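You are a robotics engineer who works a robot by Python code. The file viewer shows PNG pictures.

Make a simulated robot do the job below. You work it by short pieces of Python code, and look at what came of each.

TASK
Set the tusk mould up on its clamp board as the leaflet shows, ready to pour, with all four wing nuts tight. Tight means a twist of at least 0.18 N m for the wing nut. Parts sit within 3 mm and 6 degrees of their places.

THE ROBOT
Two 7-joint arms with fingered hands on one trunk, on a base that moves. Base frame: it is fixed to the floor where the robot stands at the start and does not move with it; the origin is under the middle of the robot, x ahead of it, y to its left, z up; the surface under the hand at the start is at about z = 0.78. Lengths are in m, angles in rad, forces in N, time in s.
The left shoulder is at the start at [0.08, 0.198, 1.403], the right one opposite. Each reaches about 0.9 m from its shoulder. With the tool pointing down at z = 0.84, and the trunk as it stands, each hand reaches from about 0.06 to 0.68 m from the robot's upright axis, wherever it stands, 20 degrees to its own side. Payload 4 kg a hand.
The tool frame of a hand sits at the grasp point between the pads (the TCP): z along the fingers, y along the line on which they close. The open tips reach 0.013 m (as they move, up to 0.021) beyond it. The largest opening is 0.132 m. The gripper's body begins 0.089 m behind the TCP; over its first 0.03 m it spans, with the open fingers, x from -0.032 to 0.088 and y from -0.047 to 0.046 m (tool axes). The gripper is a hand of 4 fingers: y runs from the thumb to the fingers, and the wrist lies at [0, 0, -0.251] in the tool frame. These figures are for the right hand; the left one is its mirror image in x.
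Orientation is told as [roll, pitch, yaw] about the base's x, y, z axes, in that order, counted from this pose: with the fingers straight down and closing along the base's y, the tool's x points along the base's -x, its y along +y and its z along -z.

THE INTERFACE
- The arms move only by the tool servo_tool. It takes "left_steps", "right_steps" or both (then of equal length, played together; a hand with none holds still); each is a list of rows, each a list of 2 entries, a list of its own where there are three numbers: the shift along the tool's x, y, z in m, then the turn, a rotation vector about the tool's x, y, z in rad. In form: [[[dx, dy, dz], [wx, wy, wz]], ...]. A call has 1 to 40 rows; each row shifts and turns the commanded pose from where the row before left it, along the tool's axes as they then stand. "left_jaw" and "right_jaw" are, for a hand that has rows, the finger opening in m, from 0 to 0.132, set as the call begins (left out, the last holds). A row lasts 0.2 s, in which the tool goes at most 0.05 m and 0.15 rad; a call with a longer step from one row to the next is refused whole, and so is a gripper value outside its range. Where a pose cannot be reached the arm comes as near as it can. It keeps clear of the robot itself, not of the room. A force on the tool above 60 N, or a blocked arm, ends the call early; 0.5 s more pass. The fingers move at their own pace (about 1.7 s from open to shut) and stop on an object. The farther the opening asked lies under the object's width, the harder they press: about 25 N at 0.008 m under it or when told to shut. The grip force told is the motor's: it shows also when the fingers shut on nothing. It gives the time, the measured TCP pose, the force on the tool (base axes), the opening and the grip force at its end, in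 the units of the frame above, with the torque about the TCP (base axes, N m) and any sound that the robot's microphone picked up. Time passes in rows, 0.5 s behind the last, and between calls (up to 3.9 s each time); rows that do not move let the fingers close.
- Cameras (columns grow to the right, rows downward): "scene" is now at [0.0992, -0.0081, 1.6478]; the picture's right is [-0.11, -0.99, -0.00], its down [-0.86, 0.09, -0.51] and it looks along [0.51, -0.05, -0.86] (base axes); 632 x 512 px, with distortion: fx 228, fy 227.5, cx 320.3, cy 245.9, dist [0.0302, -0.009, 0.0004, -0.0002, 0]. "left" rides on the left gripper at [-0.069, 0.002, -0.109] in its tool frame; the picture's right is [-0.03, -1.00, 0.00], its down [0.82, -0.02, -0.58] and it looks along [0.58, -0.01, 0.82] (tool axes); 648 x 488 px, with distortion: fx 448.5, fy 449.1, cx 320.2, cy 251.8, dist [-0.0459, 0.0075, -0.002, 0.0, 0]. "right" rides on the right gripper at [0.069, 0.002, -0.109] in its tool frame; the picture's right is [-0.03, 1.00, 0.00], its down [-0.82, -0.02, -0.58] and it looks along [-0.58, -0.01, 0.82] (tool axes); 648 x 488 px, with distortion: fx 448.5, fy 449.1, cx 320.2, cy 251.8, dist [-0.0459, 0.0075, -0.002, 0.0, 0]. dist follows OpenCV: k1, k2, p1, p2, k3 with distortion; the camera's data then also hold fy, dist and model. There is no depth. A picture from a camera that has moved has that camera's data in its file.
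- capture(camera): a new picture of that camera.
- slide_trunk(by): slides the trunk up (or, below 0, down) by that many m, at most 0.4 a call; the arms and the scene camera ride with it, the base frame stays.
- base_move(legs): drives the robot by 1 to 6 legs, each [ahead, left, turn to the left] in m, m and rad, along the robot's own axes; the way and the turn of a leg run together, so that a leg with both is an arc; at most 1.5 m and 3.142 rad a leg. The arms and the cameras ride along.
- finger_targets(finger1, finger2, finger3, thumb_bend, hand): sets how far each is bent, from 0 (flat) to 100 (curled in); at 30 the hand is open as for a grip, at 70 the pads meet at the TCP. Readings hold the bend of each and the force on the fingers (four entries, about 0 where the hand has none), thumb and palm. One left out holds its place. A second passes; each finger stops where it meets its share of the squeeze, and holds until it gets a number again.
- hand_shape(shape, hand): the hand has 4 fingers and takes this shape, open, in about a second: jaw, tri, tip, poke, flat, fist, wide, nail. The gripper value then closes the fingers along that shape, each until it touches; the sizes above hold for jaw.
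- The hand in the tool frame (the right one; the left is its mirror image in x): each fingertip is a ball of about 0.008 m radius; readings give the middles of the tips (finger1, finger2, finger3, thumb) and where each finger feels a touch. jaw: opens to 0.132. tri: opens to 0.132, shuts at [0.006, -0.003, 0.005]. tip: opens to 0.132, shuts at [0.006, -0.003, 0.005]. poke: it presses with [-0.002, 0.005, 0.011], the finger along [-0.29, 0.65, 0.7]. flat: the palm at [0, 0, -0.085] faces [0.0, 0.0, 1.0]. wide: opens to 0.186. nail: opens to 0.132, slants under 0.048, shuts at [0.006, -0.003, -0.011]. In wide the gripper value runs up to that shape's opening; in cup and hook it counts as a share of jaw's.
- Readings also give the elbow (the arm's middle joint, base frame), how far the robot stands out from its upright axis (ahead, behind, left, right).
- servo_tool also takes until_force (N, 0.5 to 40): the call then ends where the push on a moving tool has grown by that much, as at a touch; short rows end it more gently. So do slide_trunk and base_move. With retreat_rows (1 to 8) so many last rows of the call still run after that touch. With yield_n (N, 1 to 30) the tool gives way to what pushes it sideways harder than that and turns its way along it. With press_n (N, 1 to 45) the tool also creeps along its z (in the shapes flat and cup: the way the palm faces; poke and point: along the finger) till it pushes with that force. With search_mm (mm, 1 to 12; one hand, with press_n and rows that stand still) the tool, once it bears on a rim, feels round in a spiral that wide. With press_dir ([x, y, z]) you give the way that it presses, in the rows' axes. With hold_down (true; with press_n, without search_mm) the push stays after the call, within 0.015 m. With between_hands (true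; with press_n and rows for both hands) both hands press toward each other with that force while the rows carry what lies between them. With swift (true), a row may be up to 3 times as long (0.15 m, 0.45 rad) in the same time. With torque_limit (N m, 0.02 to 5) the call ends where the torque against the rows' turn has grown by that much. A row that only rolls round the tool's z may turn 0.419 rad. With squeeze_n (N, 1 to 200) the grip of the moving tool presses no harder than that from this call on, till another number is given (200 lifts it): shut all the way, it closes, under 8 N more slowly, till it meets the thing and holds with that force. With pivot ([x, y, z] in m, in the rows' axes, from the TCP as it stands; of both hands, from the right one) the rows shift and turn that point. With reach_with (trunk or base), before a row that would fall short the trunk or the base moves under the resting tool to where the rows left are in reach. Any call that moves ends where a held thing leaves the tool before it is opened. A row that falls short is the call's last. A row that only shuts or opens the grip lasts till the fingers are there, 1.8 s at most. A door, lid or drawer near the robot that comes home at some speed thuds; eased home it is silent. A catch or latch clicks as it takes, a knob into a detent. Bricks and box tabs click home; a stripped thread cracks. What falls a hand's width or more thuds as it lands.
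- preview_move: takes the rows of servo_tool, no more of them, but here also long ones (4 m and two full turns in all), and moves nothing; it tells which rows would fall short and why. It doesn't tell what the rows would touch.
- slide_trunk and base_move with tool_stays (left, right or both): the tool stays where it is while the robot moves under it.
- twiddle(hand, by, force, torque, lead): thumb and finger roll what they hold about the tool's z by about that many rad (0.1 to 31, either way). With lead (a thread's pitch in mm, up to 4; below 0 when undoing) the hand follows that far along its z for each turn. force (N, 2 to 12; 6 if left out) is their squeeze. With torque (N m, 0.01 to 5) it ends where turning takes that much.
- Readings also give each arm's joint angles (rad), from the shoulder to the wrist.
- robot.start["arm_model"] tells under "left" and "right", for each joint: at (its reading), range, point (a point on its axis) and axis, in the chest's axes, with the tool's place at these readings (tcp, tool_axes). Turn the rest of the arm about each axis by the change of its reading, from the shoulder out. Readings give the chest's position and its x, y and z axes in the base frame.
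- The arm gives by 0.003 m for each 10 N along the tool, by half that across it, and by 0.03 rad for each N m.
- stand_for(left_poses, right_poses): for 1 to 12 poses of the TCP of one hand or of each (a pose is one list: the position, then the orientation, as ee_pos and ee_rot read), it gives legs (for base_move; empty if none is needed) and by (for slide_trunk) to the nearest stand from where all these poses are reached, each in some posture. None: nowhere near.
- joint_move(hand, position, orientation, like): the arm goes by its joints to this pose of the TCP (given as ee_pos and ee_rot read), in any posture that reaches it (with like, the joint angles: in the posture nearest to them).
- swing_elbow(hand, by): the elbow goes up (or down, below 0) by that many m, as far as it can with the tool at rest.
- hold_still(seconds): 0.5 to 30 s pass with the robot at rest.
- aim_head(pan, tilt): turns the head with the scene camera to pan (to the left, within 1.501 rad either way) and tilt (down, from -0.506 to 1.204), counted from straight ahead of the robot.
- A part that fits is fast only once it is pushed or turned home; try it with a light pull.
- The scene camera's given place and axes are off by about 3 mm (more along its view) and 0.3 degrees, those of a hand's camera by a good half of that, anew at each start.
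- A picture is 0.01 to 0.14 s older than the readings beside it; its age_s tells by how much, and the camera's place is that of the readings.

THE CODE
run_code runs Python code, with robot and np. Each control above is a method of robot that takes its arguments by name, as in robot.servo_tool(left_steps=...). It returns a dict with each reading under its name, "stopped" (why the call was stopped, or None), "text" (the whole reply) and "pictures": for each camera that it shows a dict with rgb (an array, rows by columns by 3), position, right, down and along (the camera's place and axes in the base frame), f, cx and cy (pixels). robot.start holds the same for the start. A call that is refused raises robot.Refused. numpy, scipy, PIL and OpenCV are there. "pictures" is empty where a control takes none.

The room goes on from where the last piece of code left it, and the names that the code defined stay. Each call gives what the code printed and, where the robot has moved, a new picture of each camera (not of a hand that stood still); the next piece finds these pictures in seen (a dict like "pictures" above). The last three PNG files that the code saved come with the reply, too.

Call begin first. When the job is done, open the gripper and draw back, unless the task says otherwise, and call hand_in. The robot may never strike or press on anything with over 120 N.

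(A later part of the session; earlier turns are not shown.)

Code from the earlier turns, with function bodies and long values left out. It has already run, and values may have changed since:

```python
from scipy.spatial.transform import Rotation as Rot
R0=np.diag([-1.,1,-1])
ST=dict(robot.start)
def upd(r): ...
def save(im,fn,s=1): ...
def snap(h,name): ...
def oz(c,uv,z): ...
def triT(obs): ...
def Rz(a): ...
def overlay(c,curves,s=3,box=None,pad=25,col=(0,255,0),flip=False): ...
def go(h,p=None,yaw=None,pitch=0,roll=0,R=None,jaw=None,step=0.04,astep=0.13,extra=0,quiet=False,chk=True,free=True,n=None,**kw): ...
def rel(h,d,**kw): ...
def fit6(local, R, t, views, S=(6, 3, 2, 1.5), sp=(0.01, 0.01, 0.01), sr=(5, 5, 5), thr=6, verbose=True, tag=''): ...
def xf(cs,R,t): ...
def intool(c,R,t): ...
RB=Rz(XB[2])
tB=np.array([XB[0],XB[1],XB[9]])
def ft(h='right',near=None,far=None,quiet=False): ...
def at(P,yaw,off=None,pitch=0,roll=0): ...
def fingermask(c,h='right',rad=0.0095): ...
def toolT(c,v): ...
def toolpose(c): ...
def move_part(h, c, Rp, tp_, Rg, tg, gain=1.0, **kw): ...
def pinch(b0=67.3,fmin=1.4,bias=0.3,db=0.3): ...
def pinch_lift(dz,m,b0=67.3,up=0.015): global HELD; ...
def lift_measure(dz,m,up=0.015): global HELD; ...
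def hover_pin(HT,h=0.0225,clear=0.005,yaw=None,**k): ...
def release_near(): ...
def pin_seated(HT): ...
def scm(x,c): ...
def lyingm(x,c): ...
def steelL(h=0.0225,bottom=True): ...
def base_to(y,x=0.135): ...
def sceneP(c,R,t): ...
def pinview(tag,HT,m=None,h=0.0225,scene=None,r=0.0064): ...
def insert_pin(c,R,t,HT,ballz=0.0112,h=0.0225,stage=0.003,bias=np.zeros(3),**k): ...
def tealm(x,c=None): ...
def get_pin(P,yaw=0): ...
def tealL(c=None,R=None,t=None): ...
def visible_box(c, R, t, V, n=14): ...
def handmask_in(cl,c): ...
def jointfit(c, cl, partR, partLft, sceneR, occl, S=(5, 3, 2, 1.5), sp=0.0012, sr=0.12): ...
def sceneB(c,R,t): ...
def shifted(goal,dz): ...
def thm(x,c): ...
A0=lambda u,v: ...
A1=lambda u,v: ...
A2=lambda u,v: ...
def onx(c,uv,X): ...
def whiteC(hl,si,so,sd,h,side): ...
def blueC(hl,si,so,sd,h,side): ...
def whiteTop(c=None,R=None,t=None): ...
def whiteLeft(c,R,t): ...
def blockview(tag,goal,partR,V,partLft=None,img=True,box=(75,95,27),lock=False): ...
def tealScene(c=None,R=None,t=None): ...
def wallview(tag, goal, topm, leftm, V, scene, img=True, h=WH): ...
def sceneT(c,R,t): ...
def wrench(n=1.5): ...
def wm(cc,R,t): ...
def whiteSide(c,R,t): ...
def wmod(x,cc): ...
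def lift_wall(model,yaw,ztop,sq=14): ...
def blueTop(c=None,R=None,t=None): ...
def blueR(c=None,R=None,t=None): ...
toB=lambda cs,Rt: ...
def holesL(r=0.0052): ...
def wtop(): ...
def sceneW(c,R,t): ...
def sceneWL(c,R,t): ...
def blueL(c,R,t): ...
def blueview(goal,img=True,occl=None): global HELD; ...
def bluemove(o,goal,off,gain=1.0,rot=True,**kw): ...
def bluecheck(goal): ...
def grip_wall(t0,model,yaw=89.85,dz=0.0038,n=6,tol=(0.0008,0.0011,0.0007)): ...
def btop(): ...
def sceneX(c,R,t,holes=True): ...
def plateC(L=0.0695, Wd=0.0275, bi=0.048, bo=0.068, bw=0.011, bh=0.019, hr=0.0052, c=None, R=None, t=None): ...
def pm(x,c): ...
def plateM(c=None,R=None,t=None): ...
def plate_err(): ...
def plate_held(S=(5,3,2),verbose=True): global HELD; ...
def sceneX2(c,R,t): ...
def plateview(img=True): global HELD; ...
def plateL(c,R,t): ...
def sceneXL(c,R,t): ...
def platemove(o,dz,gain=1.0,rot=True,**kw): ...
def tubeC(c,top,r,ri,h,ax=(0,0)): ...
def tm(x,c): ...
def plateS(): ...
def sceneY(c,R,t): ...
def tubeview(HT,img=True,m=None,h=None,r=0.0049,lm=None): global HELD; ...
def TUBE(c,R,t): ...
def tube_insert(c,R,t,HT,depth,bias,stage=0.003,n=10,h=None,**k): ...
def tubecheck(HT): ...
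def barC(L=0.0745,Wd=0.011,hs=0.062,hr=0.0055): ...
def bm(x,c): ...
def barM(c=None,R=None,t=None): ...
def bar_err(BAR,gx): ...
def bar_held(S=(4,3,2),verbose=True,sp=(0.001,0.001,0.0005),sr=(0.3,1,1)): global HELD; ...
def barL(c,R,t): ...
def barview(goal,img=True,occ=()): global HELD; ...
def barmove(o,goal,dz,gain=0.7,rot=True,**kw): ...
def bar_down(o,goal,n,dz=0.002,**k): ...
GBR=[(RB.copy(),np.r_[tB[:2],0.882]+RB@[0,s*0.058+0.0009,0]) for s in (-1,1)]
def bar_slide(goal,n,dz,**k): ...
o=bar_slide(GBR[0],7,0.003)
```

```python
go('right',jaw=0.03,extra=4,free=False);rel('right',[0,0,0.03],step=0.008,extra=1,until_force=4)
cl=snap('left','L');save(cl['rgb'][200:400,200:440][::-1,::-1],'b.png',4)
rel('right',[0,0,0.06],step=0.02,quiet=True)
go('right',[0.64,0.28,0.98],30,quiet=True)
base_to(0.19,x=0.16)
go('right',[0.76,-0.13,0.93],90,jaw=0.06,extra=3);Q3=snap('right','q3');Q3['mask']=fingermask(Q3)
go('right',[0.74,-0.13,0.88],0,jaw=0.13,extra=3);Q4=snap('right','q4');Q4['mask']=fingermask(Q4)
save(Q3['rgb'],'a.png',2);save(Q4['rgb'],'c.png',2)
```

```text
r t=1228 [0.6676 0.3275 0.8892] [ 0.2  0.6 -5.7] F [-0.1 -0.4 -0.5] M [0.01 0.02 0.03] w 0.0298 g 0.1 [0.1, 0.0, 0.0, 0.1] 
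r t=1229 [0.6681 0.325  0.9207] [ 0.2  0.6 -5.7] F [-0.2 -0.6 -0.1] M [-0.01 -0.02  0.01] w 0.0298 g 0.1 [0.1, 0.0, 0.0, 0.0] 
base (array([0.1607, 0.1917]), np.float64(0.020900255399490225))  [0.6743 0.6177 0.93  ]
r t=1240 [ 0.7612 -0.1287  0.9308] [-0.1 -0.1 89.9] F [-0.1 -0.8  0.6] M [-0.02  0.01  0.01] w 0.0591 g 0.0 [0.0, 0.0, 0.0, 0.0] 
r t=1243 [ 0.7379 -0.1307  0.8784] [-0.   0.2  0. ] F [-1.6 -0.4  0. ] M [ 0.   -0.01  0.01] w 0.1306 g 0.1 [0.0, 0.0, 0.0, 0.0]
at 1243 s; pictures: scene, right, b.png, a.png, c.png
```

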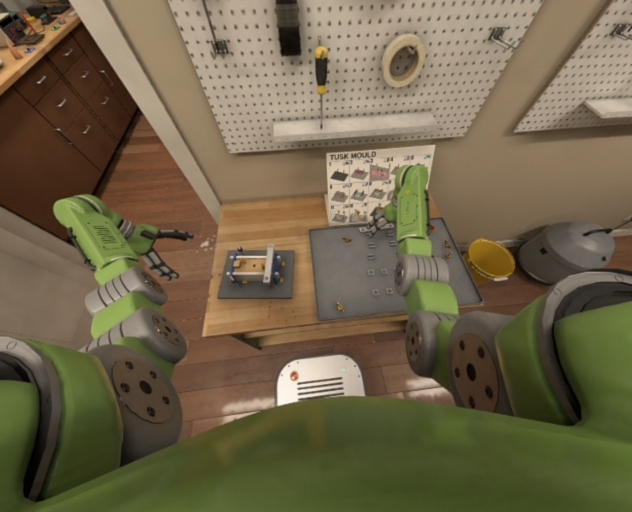

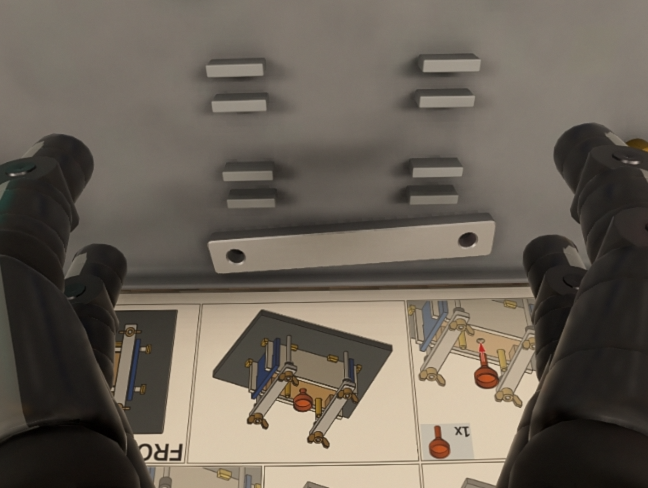

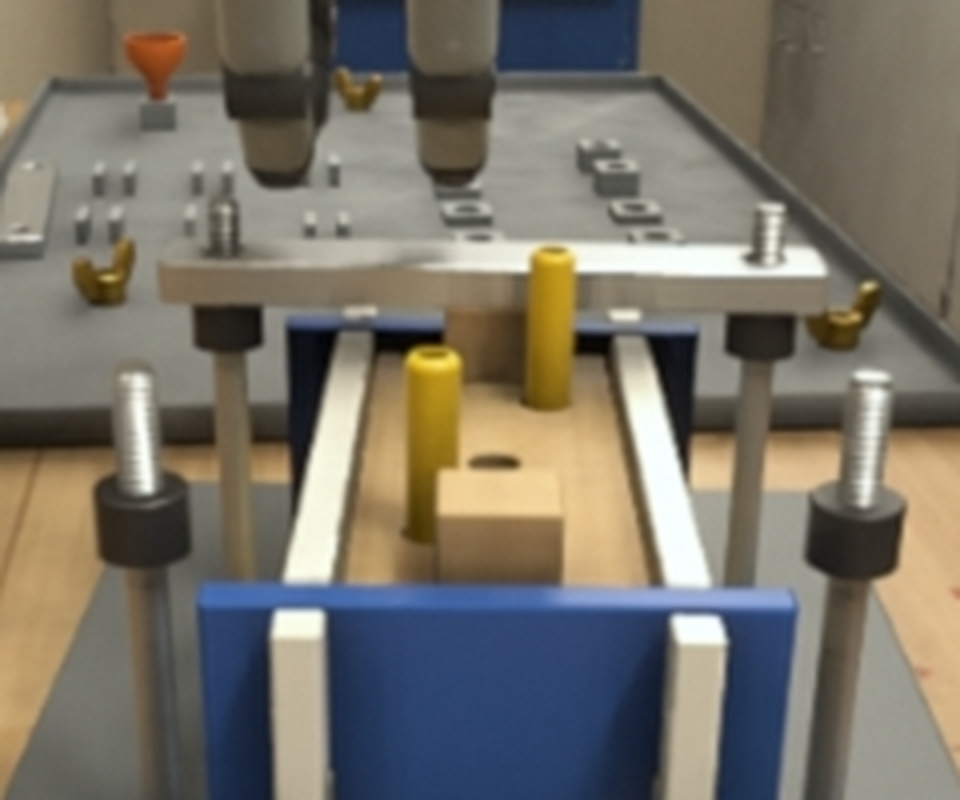

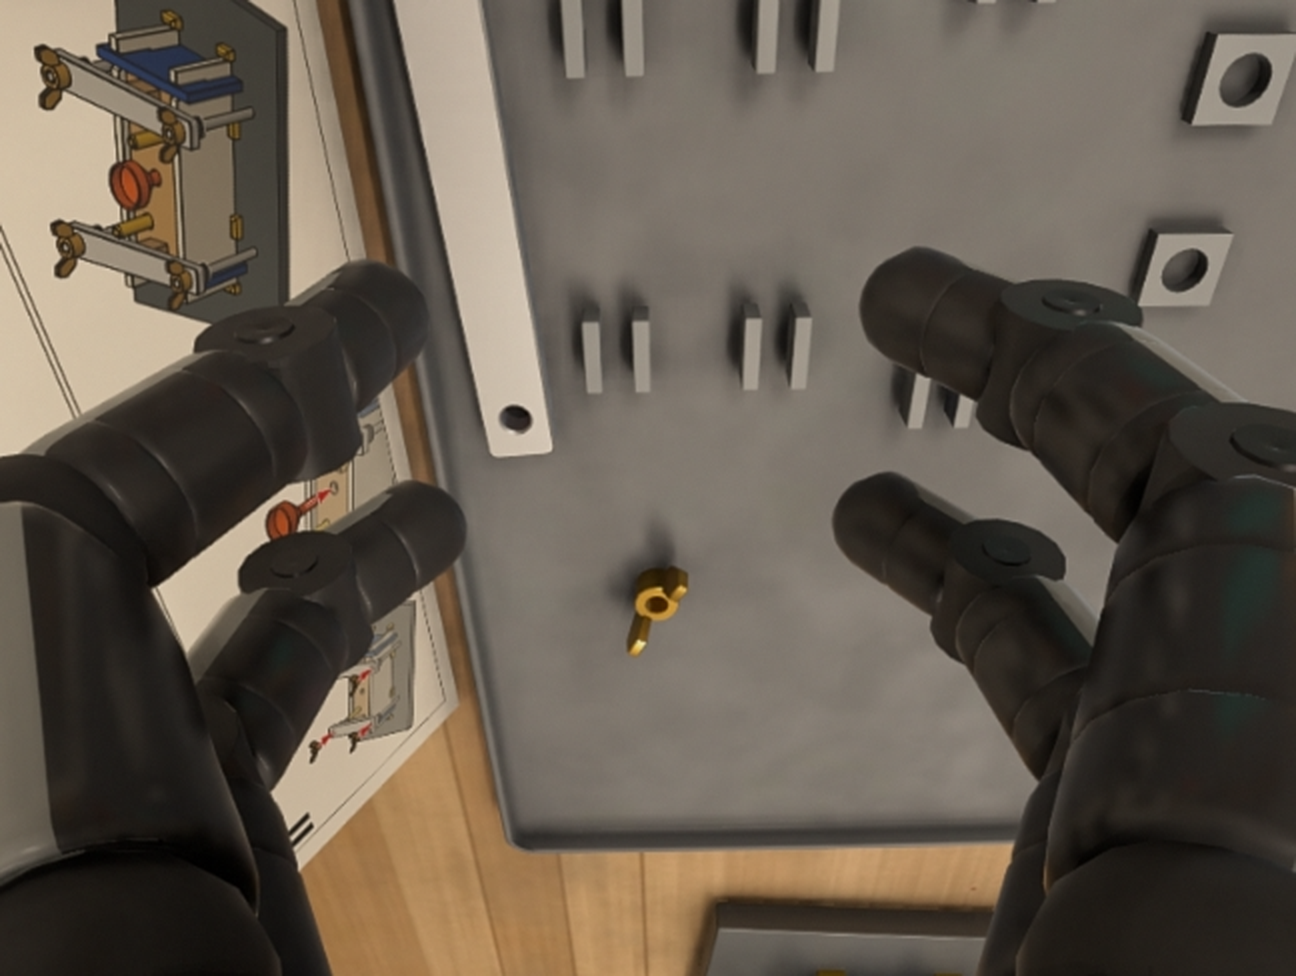

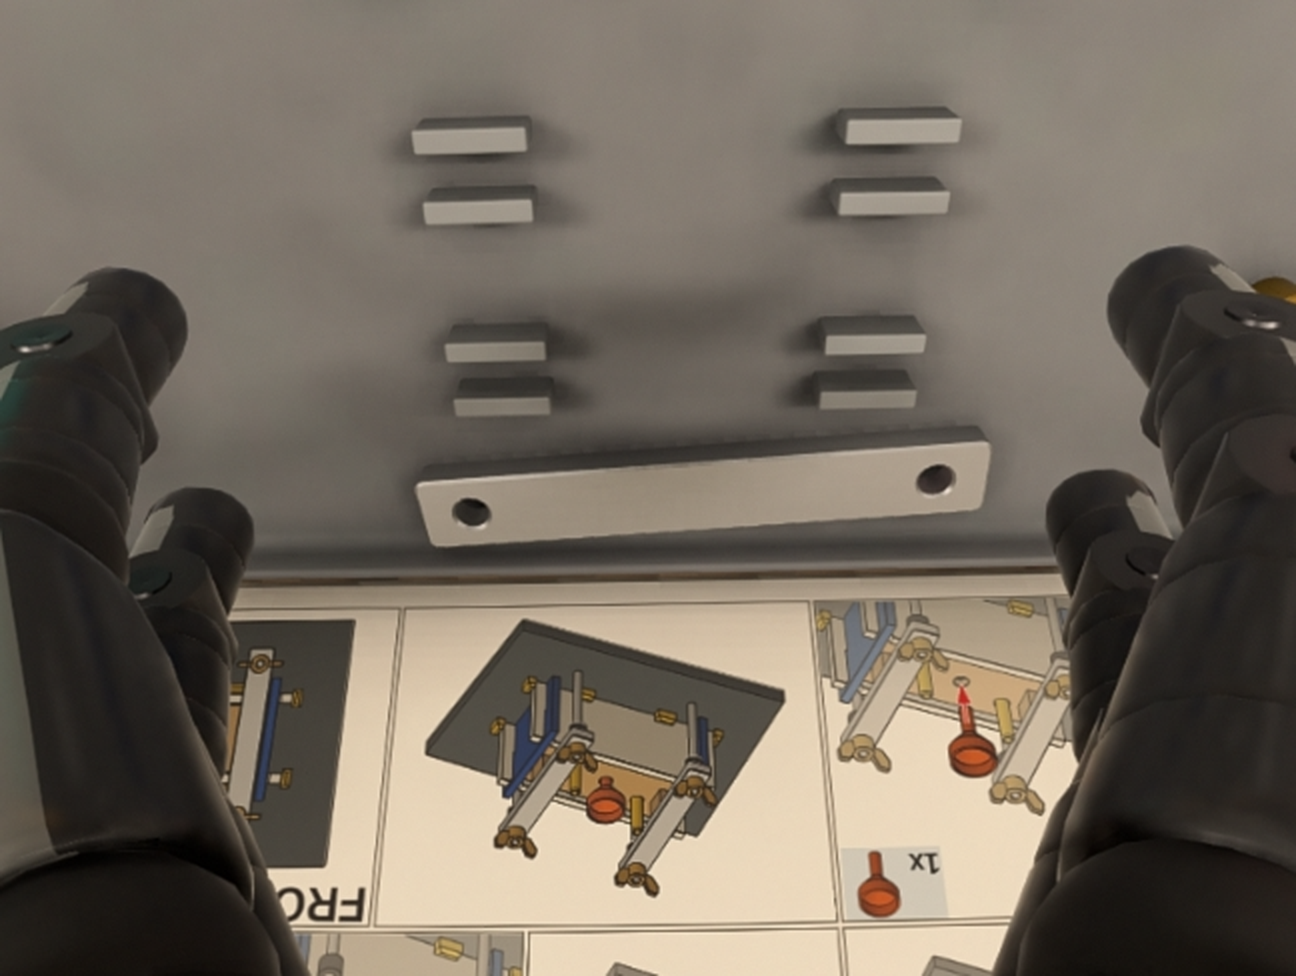

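```python
h1=oz(Q4,(471/2,512/2),0.792);h2=oz(Q4,(935/2,479/2),0.792);print(h1,h2,np.linalg.norm(h1-h2))
yaw=np.degrees(np.arctan2(*(h2-h1)[1::-1]))
R,t=fit6(barM,Rz(yaw),(h1+h2)/2,[Q3,Q4],S=(6,3,2),sp=(0.002,0.002,0.001),sr=(0.01,0.01,1),thr=4);BAR2=(R,t)
for nm,a,b in [('clip far, left end',(916/2,406/2),(588/2,393/2)),('clip far, right end',(820/2,408/2),(582/2,321/2)),('clip2 left end',(550/2,413/2),(566/2,78/2)),('funnel arrow tip',(961/2,688/2),(331/2,491/2)),('board corner',(523/2,619/2),(286/2,30/2)),('nut',(636/2,879/2),(68/2,245/2)),('nut2',(515/2,840/2),(55/2,75/2))]:
    print(nm,triT([(Q4,a),(Q3,b)]))
print('rim top',oz(Q4,(650/2,566/2),0.791),'rim foot',oz(Q4,(650/2,540/2),0.7835),oz(Q3,[(428/2,340/2),(440/2,340/2),(415/2,340/2)],0.791))
c=Q3;save(c['rgb'][0:260,150:340],'a.png',4)
```

```text
[ 0.8099 -0.1807  0.792 ] [ 0.8023 -0.0562  0.792 ] 0.1247227402217501
 t [ 0.8069 -0.1171  0.7908] rpy [-0.   -0.   93.49] n 193 inl 94 med 0.62
clip far, left end (array([ 0.7789, -0.0651,  0.7946]), [[0.8, 0.5], [0.2, -0.7]])
clip far, right end (array([ 0.7792, -0.0887,  0.7941]), [[0.9, 0.6], [0.3, -0.9]])
clip2 left end (array([ 0.7787, -0.1554,  0.795 ]), [[1.7, 1.1], [1.0, -1.9]])
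funnel arrow tip (array([ 0.8576, -0.0453,  0.8158]), [[1.1, 0.7], [0.3, -1.1]])
board corner (array([ 0.8467, -0.169 ,  0.7958]), [[1.6, 1.0], [0.8, -2.2]])
nut (array([ 0.8814, -0.1373,  0.8575]), [[0.6, 0.4], [0.2, -0.9]])
nut2 (array([ 0.8762, -0.1689,  0.8492]), [[0.9, 0.6], [0.4, -1.5]])
rim top [ 0.8308 -0.1324  0.791 ] rim foot [ 0.8272 -0.1323  0.7835] [[ 0.8267 -0.082   0.791 ]
 [ 0.823  -0.0819  0.791 ]
 [ 0.8306 -0.0821  0.791 ]]
at 1243 s; pictures: a.png
```

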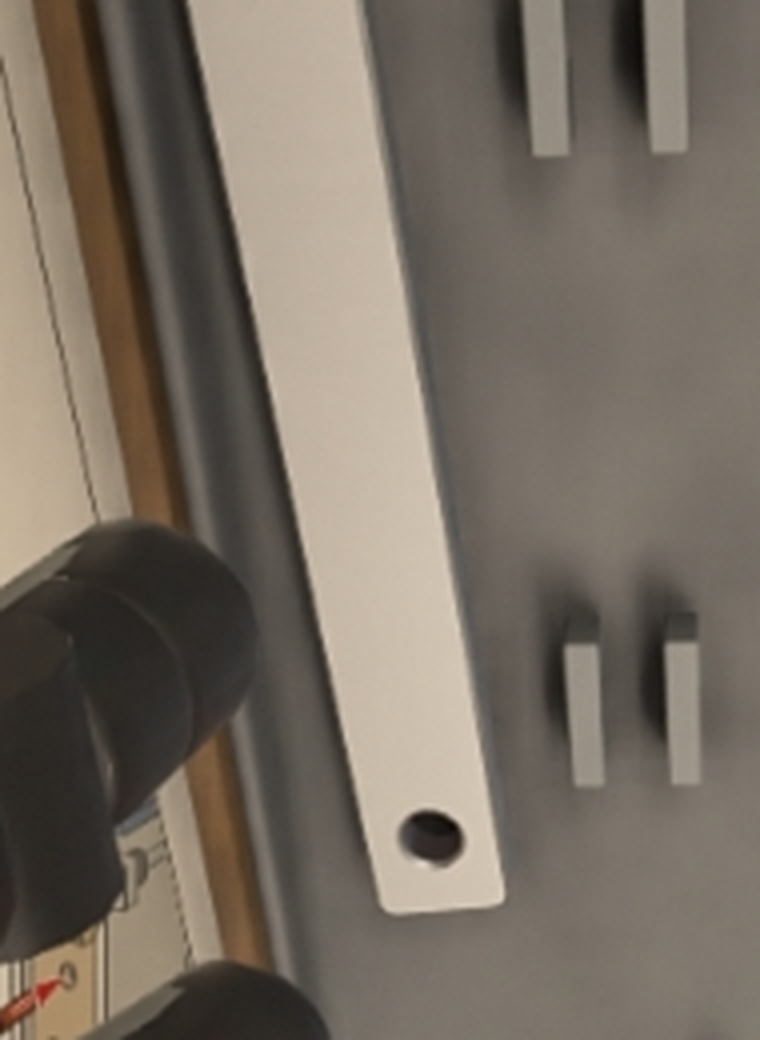

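```python
r=upd(robot.hand_shape(shape='wide',hand='right'))
FARB=np.array([-0.018,0.0,0.002])
def bar_err2():
    c=snap('right','b');c['mask']=fingermask(c)
    R,t=fit6(barM,*BAR2,[c],S=(5,3,2),sp=(0.002,0.002,0.001),sr=(0.01,0.01,0.5),thr=4,verbose=False)
    e=t-toolT(c,FARB);yaw=np.degrees(Rot.from_matrix(R@Rz(-90)@R0@toolpose(c)[0].T).as_rotvec())[2]
    print('t',t,'err',(e*1000).round(1),'yaw',yaw.round(2));return c,R,t,e,yaw
a=at(BAR2[1]+[0,0,0.04],3.5,off=FARB);go('right',[a['p'][0],a['p'][1],0.87],R=a['R'],jaw=0.16,step=0.02,extra=3,until_force=4)
go('right',a['p'],step=0.01,extra=2,until_force=4);print(ST['right_fingertips'],ST['right_joint angles'])
c,R,t,e,yaw=bar_err2()
rel('right',e*[0.8,0.8,1]+[0,0,0.014],step=0.005,extra=2,until_force=3)
c,R,t,e,yaw=bar_err2()
save(overlay(c,xf(barM(),R,t),2,box=[0,0,648,488]),'a.png')
```

```text
r t=1247 [ 0.7888 -0.1193  0.8719] [0.  0.1 3.3] F [ 0.4 -0.   0.3] M [ 0.   -0.02 -0.01] w 0.1603 g 0.0 [0.0, 0.0, 0.1, 0.1] 
r t=1249 [ 0.7892 -0.1201  0.8324] [0.  0.1 3.3] F [ 0.6 -0.3  0. ] M [ 0.01  0.03 -0.03] w 0.1603 g 0.0 [0.1, 0.0, 0.0, 0.0] 
[[0.0175, 0.0882, -0.0031], [-0.0183, 0.088, -0.003], [-0.018, -0.0882, -0.0038], [0.0194, -0.0883, -0.0045]] [0.204, 0.691, 0.213, 0.543, 2.608, 1.738, 0.775]
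t [ 0.8057 -0.1192  0.7918] err [ -1.9   1.2 -36.4] yaw 0.21
r t=1251 [ 0.7878 -0.1173  0.8102] [0.  0.1 3.3] F [-0.5  0.8  0. ] M [0.02 0.01 0.  ] w 0.1603 g 0.1 [0.1, 0.0, 0.1, 0.0] 
t [ 0.805  -0.1181  0.793 ] err [  0.1  -0.4 -14.5] yaw 0.16
at 1251 s; pictures: scene, right, a.png
```

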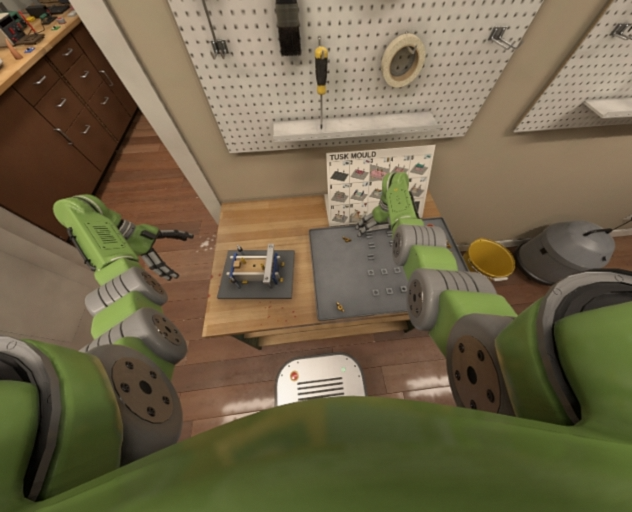

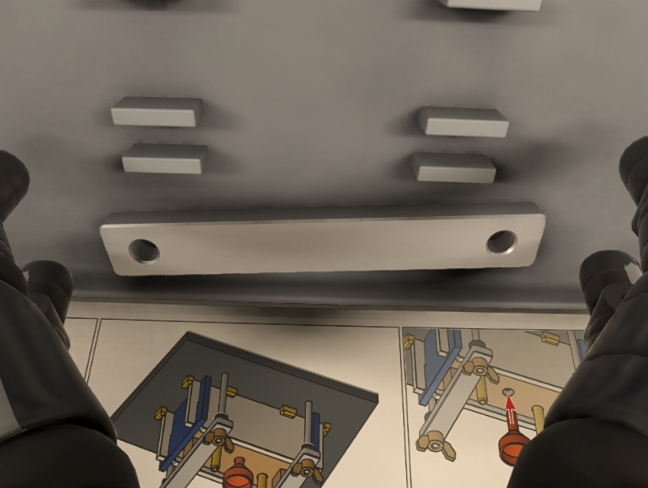

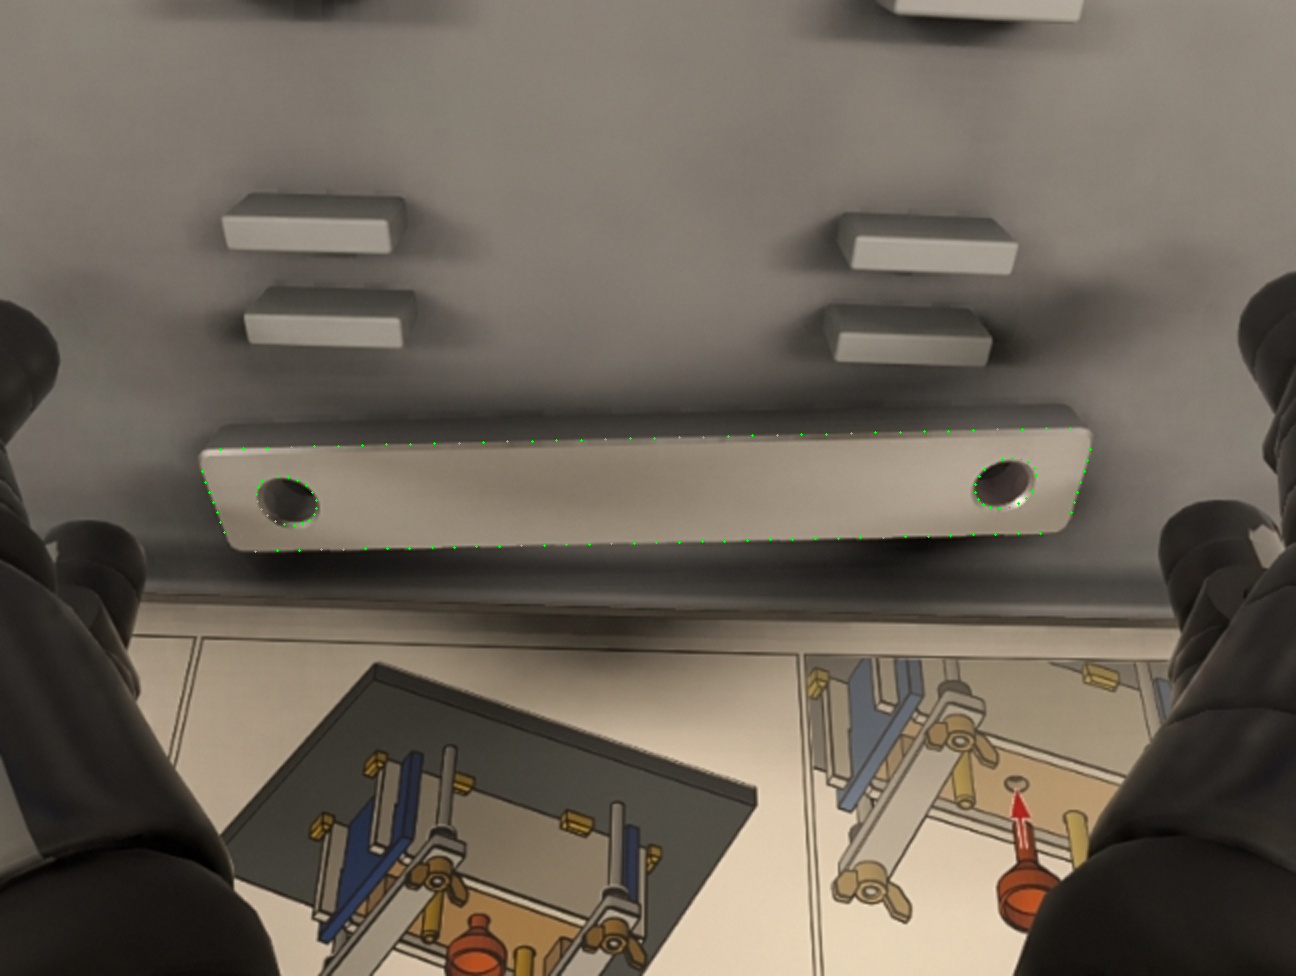

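```python
BAR2=(R,t)
go('right',jaw=0.155,extra=3,quiet=True,free=False);print(ST['right_fingertips'],ST['right_grip_width'])
rel('right',[0,0,-0.011],step=0.003,extra=2,until_force=3,quiet=True);c,R,t,e,yaw=bar_err2()
rel('right',e*[0.6,0.6,0],extra=2,quiet=True,free=False)
r=rel('right',[0,0,-0.012],step=0.001,until_force=3,chk=False,free=False)
c,R,t,e,yaw=bar_err2();print(wrench(1.0),ST['right_touch'],ST['right_finger forces'],ST['right_fingertips'])
save(overlay(c,xf(barM(),R,t),2,box=[0,0,648,488]),'a.png')
```

```text
[[0.0187, 0.0846, -0.002], [-0.018, 0.085, -0.0021], [-0.0175, -0.0855, -0.0016], [0.0189, -0.0852, -0.0012]] 0.1547
t [ 0.8044 -0.1182  0.793 ] err [-0.6  0.1 -3.4] yaw 0.2
r t=1257 [ 0.7875 -0.1194  0.7885] [0.  0.1 3.3] F [1.3 0.2 1.7] M [ 0.   -0.01 -0.01] w 0.1538 g 0.1 [0.2, 0.4, 0.4, 0.7] stopped in row 12 (right hand): the force on the tool changed by as much as was asked; the
t [ 0.8057 -0.1185  0.7936] err [-0.3  0.3  5.9] yaw 0.11
(array([0.1452, 0.3614, 3.07  ]), array([ 0.1179,  0.0854, -0.01  ])) [[0.0186, 0.0802, 0.0078], [-0.0174, 0.0758, -0.002], [-0.0174, -0.0768, -0.0015], [0.0189, -0.081, 0.0068]] [3.5, 5.0, 5.2, 0.1, 1.0, 0.1] [[0.0184, 0.0798, 0.0005], [-0.0184, 0.0817, -0.0004], [-0.0177, -0.0825, -0.0003], [0.0196, -0.0803, -0.0004]]
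at 1258 s; pictures: scene, right, a.png
```

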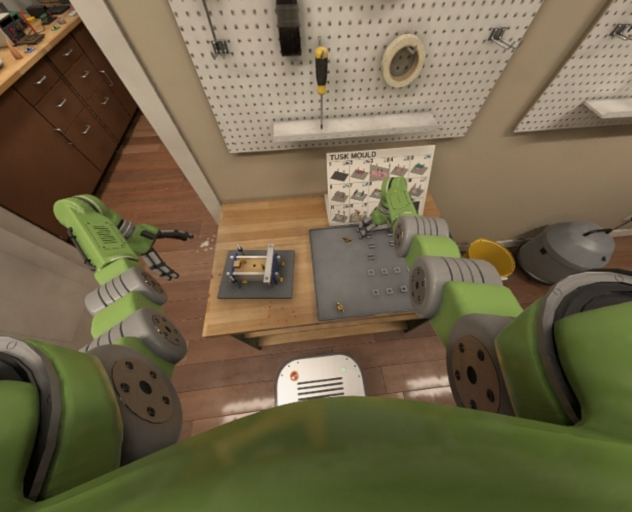

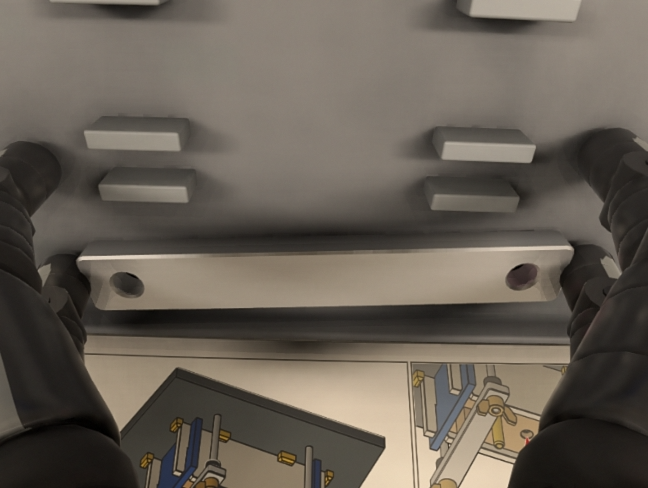

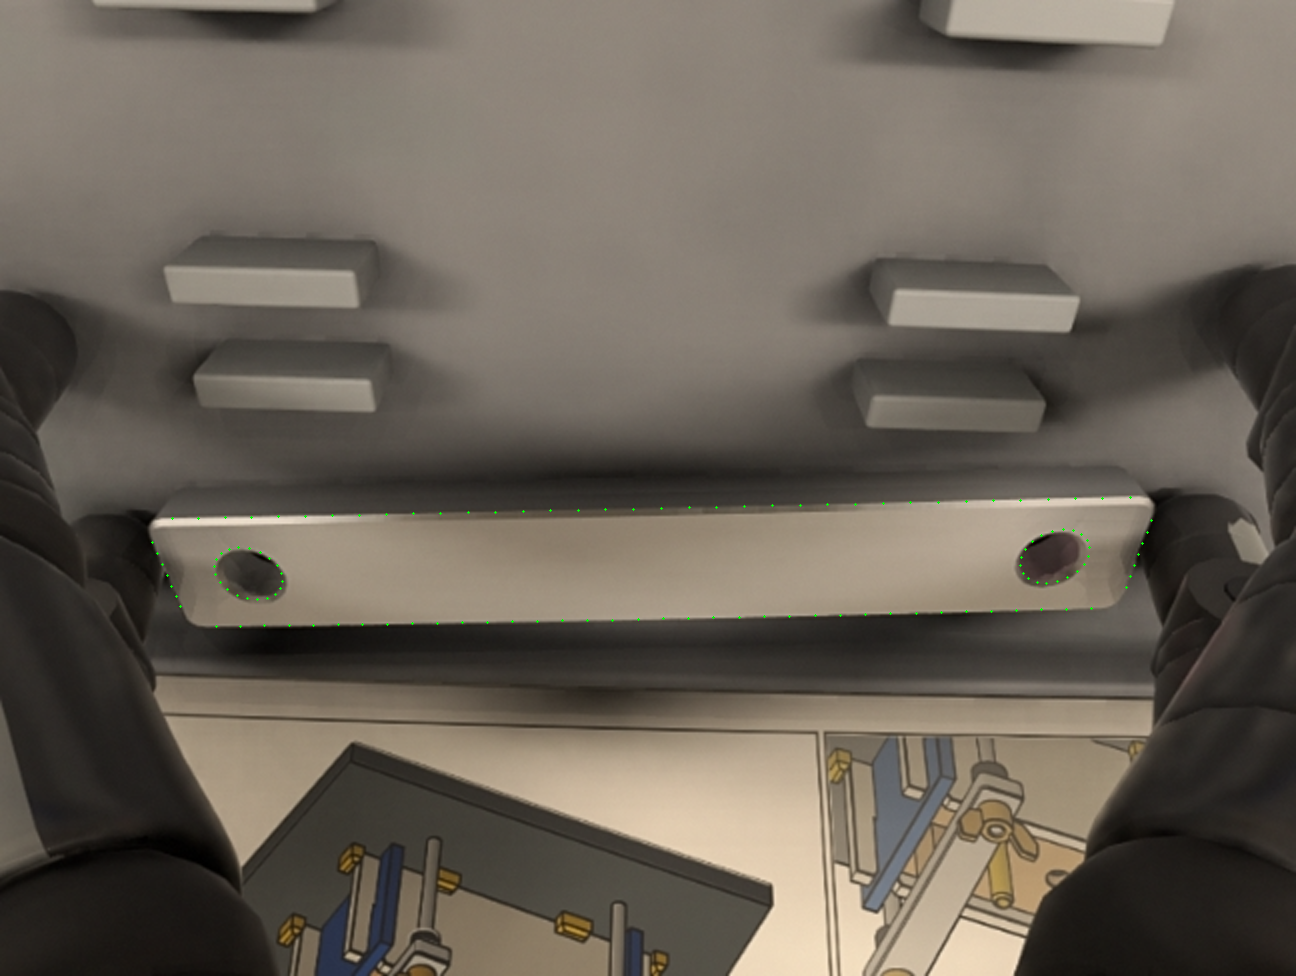

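```python
r=rel('right',[0,0,0.0008],jaw=0.143,extra=4,squeeze_n=7,free=False);print(r['right_touch'],r['right_fingertips'])
c,R,t,e,yaw=bar_err2();HELD=intool(c,R,t)
r=rel('right',[0,0,0.006],step=0.002,extra=2,free=False);print(wrench(1.5));c,R,t=bar_held(sp=(0.001,0.001,0.001),sr=(2,0.5,0.5))
save(overlay(c,xf(barM(),R,t),2,box=[0,0,648,488]),'a.png')
```

```text
r t=1259 [ 0.787  -0.1186  0.7921] [0.2 0.1 3.2] F [0.7 1.5 3.1] M [ 0.16  0.09 -0.08] w 0.1512 g 7.3 [2.9, 5.1, 5.4, 0.6] 
[[0.0178, 0.0797, 0.0079], [-0.0183, 0.0763, -0.001], [-0.0183, -0.0756, -0.0012], [0.0191, -0.0804, 0.007]] [[0.0182, 0.0771, 0.0018], [-0.0184, 0.0817, -0.0004], [-0.0177, -0.0825, -0.0003], [0.0196, -0.0803, -0.0004]]
t [ 0.8038 -0.1176  0.7934] err [-0.9 -1.1  4.6] yaw 0.03
r t=1260 [ 0.7865 -0.1176  0.7946] [0.1 0.1 3.4] F [-0.3  0.1  0. ] M [0.05 0.05 0.  ] w 0.1449 g 6.9 [0.8, 5.1, 5.0, 0.1] stopped in row 4 (right hand): the held thing left the tool; the commanded pose is now the
Traceback (most recent call last):
  File "code187", line 3, in <module>
    r=rel('right',[0,0,0.006],step=0.002,extra=2,free=False);print(wrench(1.5));c,R,t=bar_held(sp=(0.001,0.001,0.001),sr=(2,0.5,0.5))
  File "code29", line 32, in rel
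    def rel(h,d,**kw): return go(h,CMD[h][0]+np.array(d,float),**kw)
                              ~~^^^^^^^^^^^^^^^^^^^^^^^^^^^^^^^^^^^^
  File "code29", line 30, in go
    if bad and chk: raise Short(r['stopped'] or 'reach')
                    ^^^^^^^^^^^^^^^^^^^^^^^^^^^^^^^^^^^^
Short: stopped in row 4 (right hand): the held thing left the tool; the commanded pose is now the measured one
at 1260 s; pictures: scene, right
```

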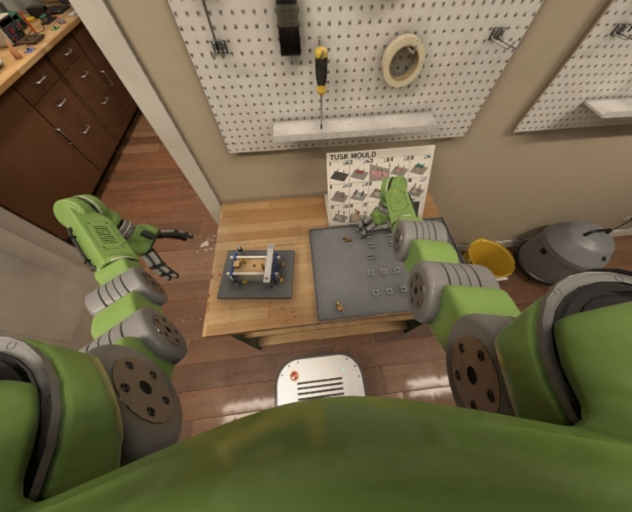

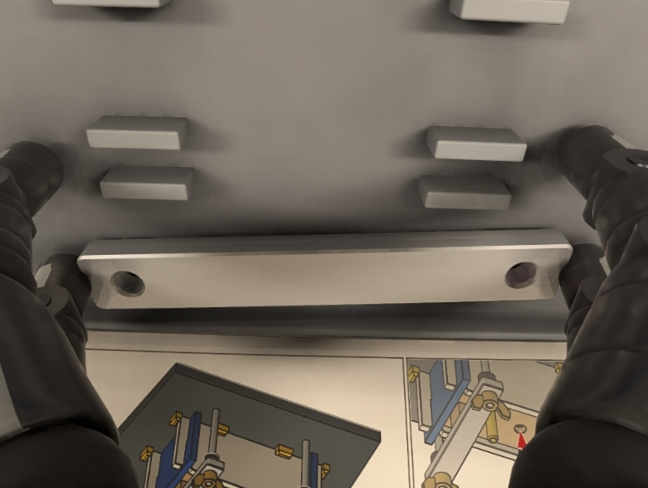

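```python
r=rel('right',[-0.001,0,0.007],step=0.002,extra=2,free=False,chk=False);print(wrench(1.5),ST['right_finger forces'],ST['right_fingertips']);c,R,t=bar_held(sp=(0.001,0.001,0.001),sr=(2,0.5,0.5))
save(overlay(c,xf(barM(),R,t),2,box=[0,0,648,488]),'a.png')
```

```text
r t=1262 [ 0.7857 -0.1178  0.8021] [0.1 0.  3.4] F [ 0.4 -0.3  0.7] M [ 0.01 -0.03  0.02] w 0.142 g 0.1 [0.1, 1.6, 1.7, 0.0] 
(array([-0.0735, -0.0906,  2.38  ]), array([ 0.0111, -0.0598, -0.01  ])) [0.0, 1.4, 1.4, 0.0, 0.0, 0.0] [[0.0183, 0.0803, 0.0017], [-0.018, 0.0793, 0.0029], [-0.0184, -0.0791, 0.0029], [0.0192, -0.0798, 0.0029]]
 t [ 0.8041 -0.1167  0.8047] rpy [-5.53  0.6  93.3 ] n 33 inl 17 med 0.56
held [-17.4143  -0.1522  -1.7873] [None, [-0.0175, 0.075, 0.0081], [-0.0177, -0.0749, 0.0086], None]
at 1263 s; pictures: scene, right, a.png
```

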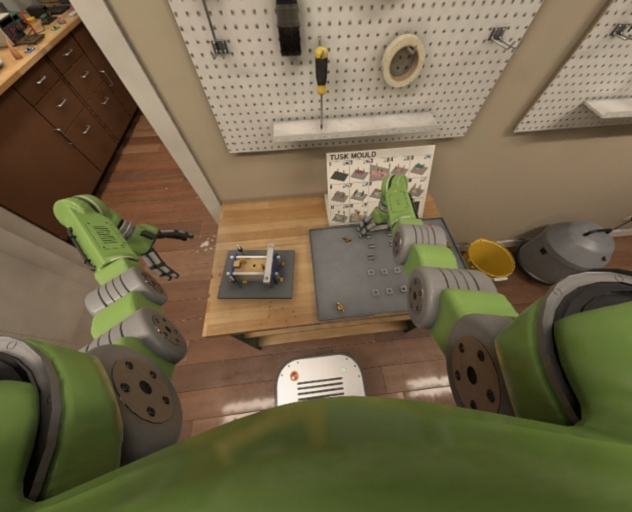

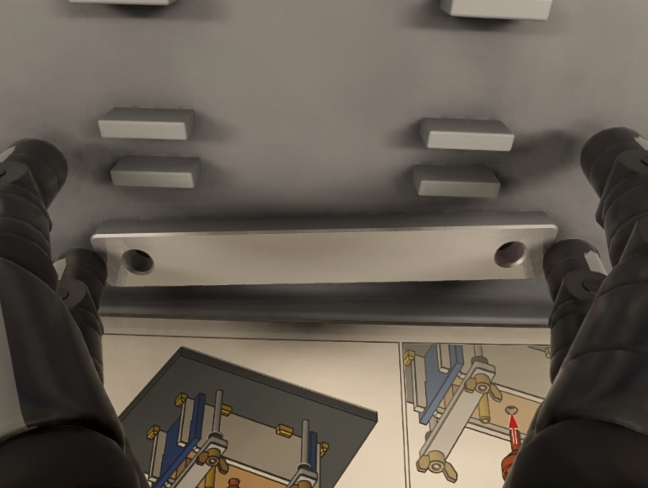

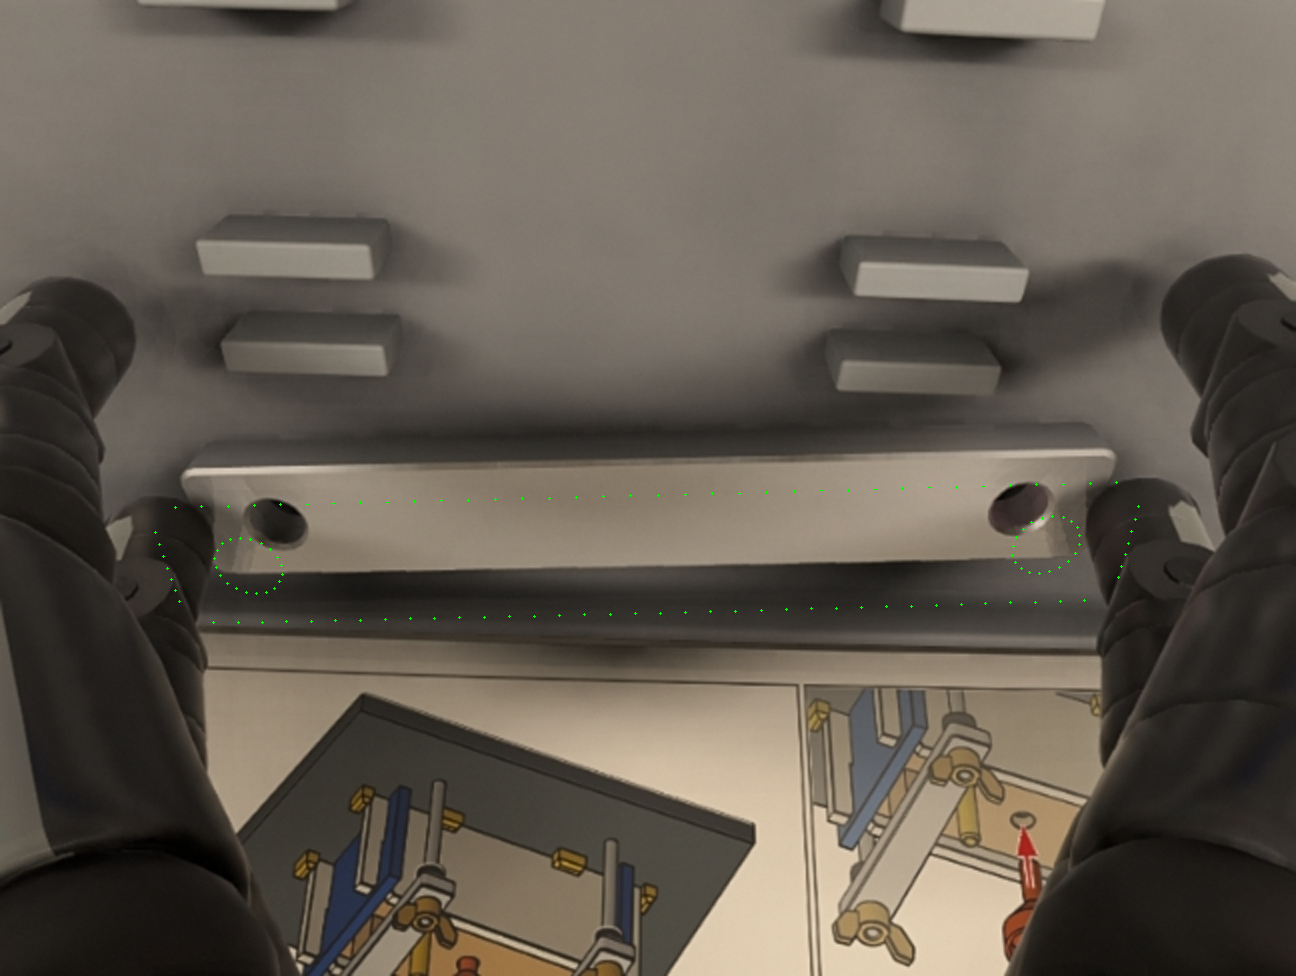

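```python
rel('right',[0,0,0.012],step=0.004,jaw=0.158,extra=4,free=False);print(ST['right_bend'],ST['right_fingertips'])
ft(near=5);ft(near=5)
c,R,t,e,yaw=bar_err2()
print(oz(c,[(105,199),(196,199),(418,207),(494,207)],0.795))
save(overlay(c,xf(barM(),R,t),2,box=[0,0,648,488]),'a.png')
```

```text
r t=1265 [ 0.7832 -0.1171  0.8129] [0.  0.1 3.3] F [-0.3 -0.4 -0.1] M [-0.02 -0.04 -0.01] w 0.1571 g 0.1 [0.0, 0.1, 0.0, 0.0] 
[19.0, 18.0, 18.0, 12.0] [[0.0183, 0.0866, -0.0024], [-0.0176, 0.0872, -0.0029], [-0.0191, -0.0869, -0.0031], [0.0193, -0.0874, -0.0023]]
bend [19.0, 18.0, 18.0, 3.0] F [0.0, 0.0, 0.0, 0.0, 0.0, 0.1] tips y [0.0866, 0.0872, -0.0869, -0.0969] z [-0.0024, -0.0029, -0.0031, -0.0086] None
bend [19.0, 18.0, 18.0, 3.0] F [0.0, 0.1, 0.1, 0.1, 0.1, 0.0] tips y [0.0866, 0.0872, -0.0869, -0.0954] z [-0.0024, -0.0029, -0.0031, -0.0081] None
t [ 0.8028 -0.1172  0.7926] err [  1.   -0.6 -16.9] yaw 0.01
[[ 0.7858 -0.1872  0.795 ]
 [ 0.7849 -0.1577  0.795 ]
 [ 0.7857 -0.0863  0.795 ]
 [ 0.7848 -0.0615  0.795 ]]
at 1267 s; pictures: scene, right, a.png
```

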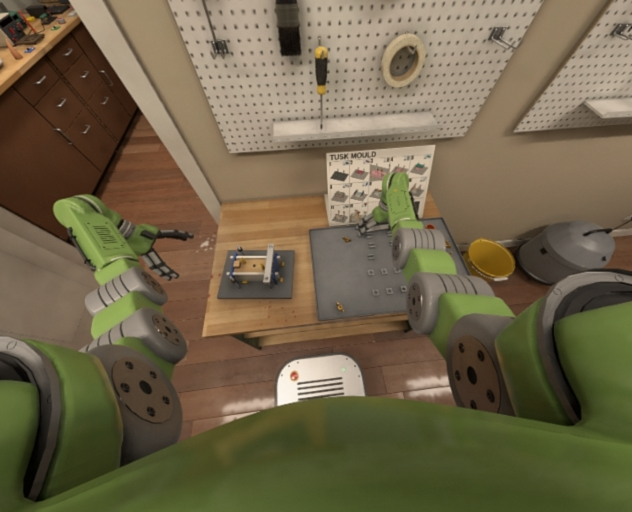

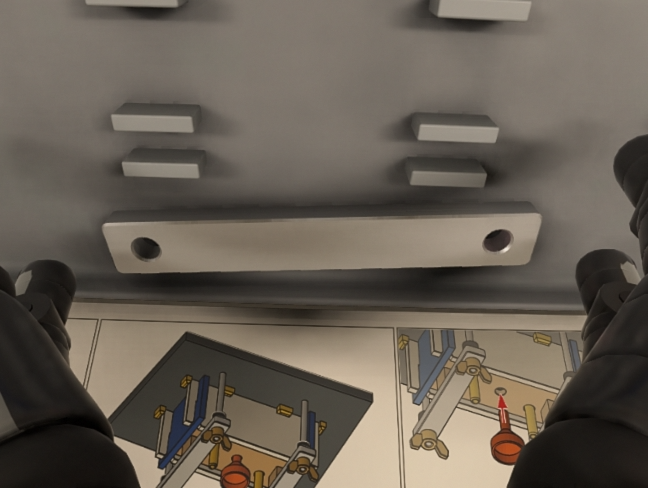

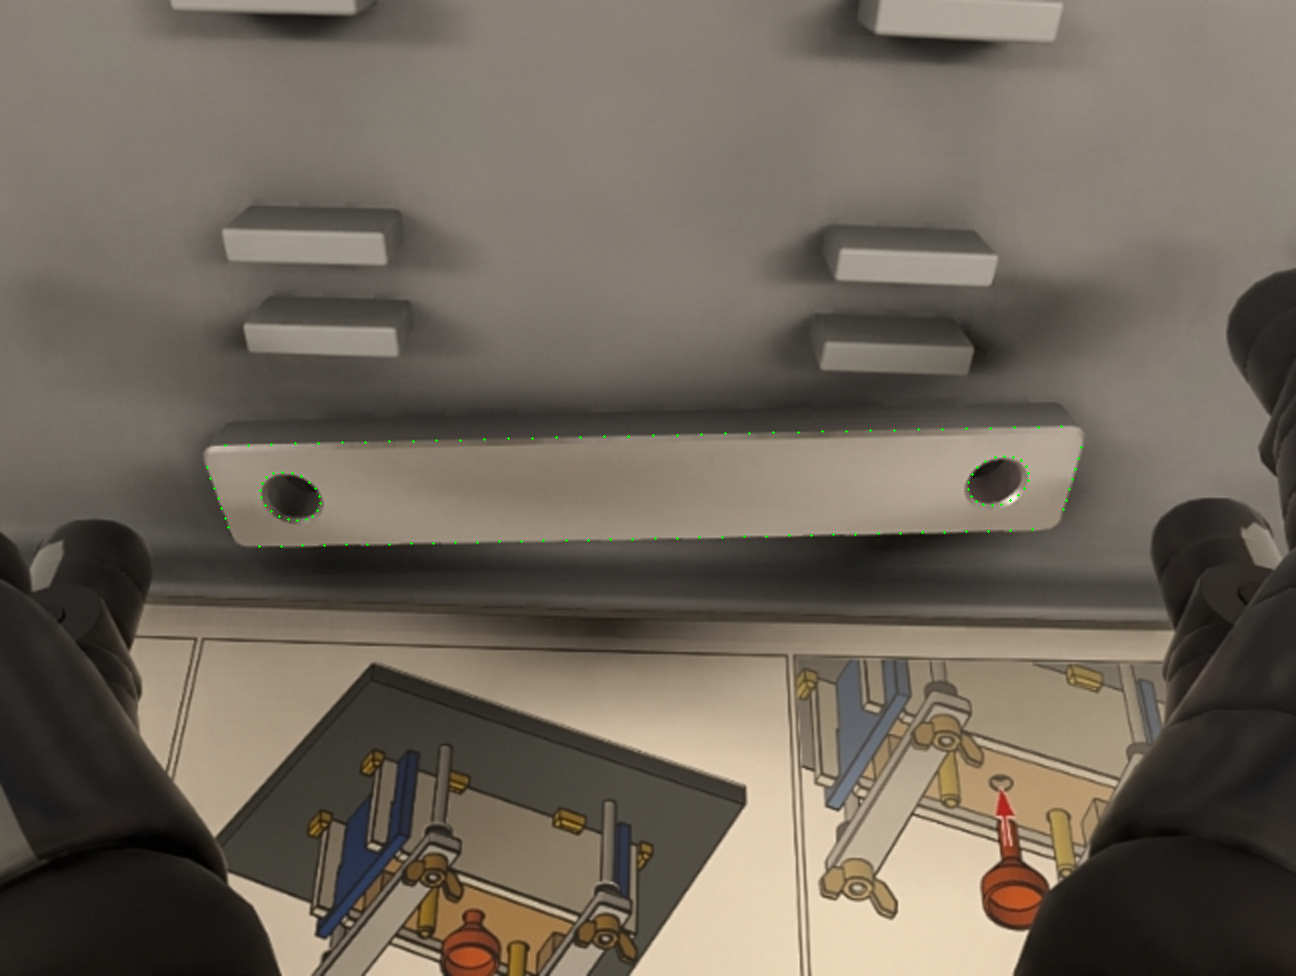

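```python
print(oz(c,[(125,176),(199,177),(410,185),(485,187)],0.7955))
r=upd(robot.finger_targets(hand='right',finger1=0));print(r['right_bend'],r['right_fingertips']);print(r['text'][:600])
```

```text
[[ 0.7772 -0.1787  0.7955]
 [ 0.7769 -0.1557  0.7955]
 [ 0.7776 -0.0902  0.7955]
 [ 0.7775 -0.0664  0.7955]]
[13.0, 18.0, 18.0, 3.0] [[0.0177, 0.0917, -0.006], [-0.0176, 0.0872, -0.0029], [-0.0191, -0.0869, -0.0031], [0.0186, -0.0965, -0.0096]]
time: 1267.4
left_ee_pos: [0.8003, 0.4411, 0.9306]
left_ee_rot: [0.008, 0.502, 1.205]
left_ft_force: [-0.3, -0.5, -0.4]
left_mean force: [0.17, -0.19, -0.21]
left_wrist_torque: [0.01, 0.0, 0.01]
left_grip_width: 0.1319
left_grasp_force: 0.0
left_shape: jaw
left_bend: [30.0, 30.0, 30.0, 30.0]
left_finger forces: [0.0, 0.0, 0.0, 0.0, 0.1, 0.0]
left_fingertips: [[-0.0186, 0.0734, 0.0066], [0.0186, 0.0736, 0.0062], [0.0183, -0.0736, 0.0053], [-0.0177, -0.0737, 0.0052]]
left_joint angles: [0.658, 0.7, 0.195, 0.775, 2.372, 2.704, -1.836]
left_elbow: [0.5609, 0.4296, 1.1604]
right_ee_pos: [0.7338, -0
at 1267 s; pictures: scene, right
```

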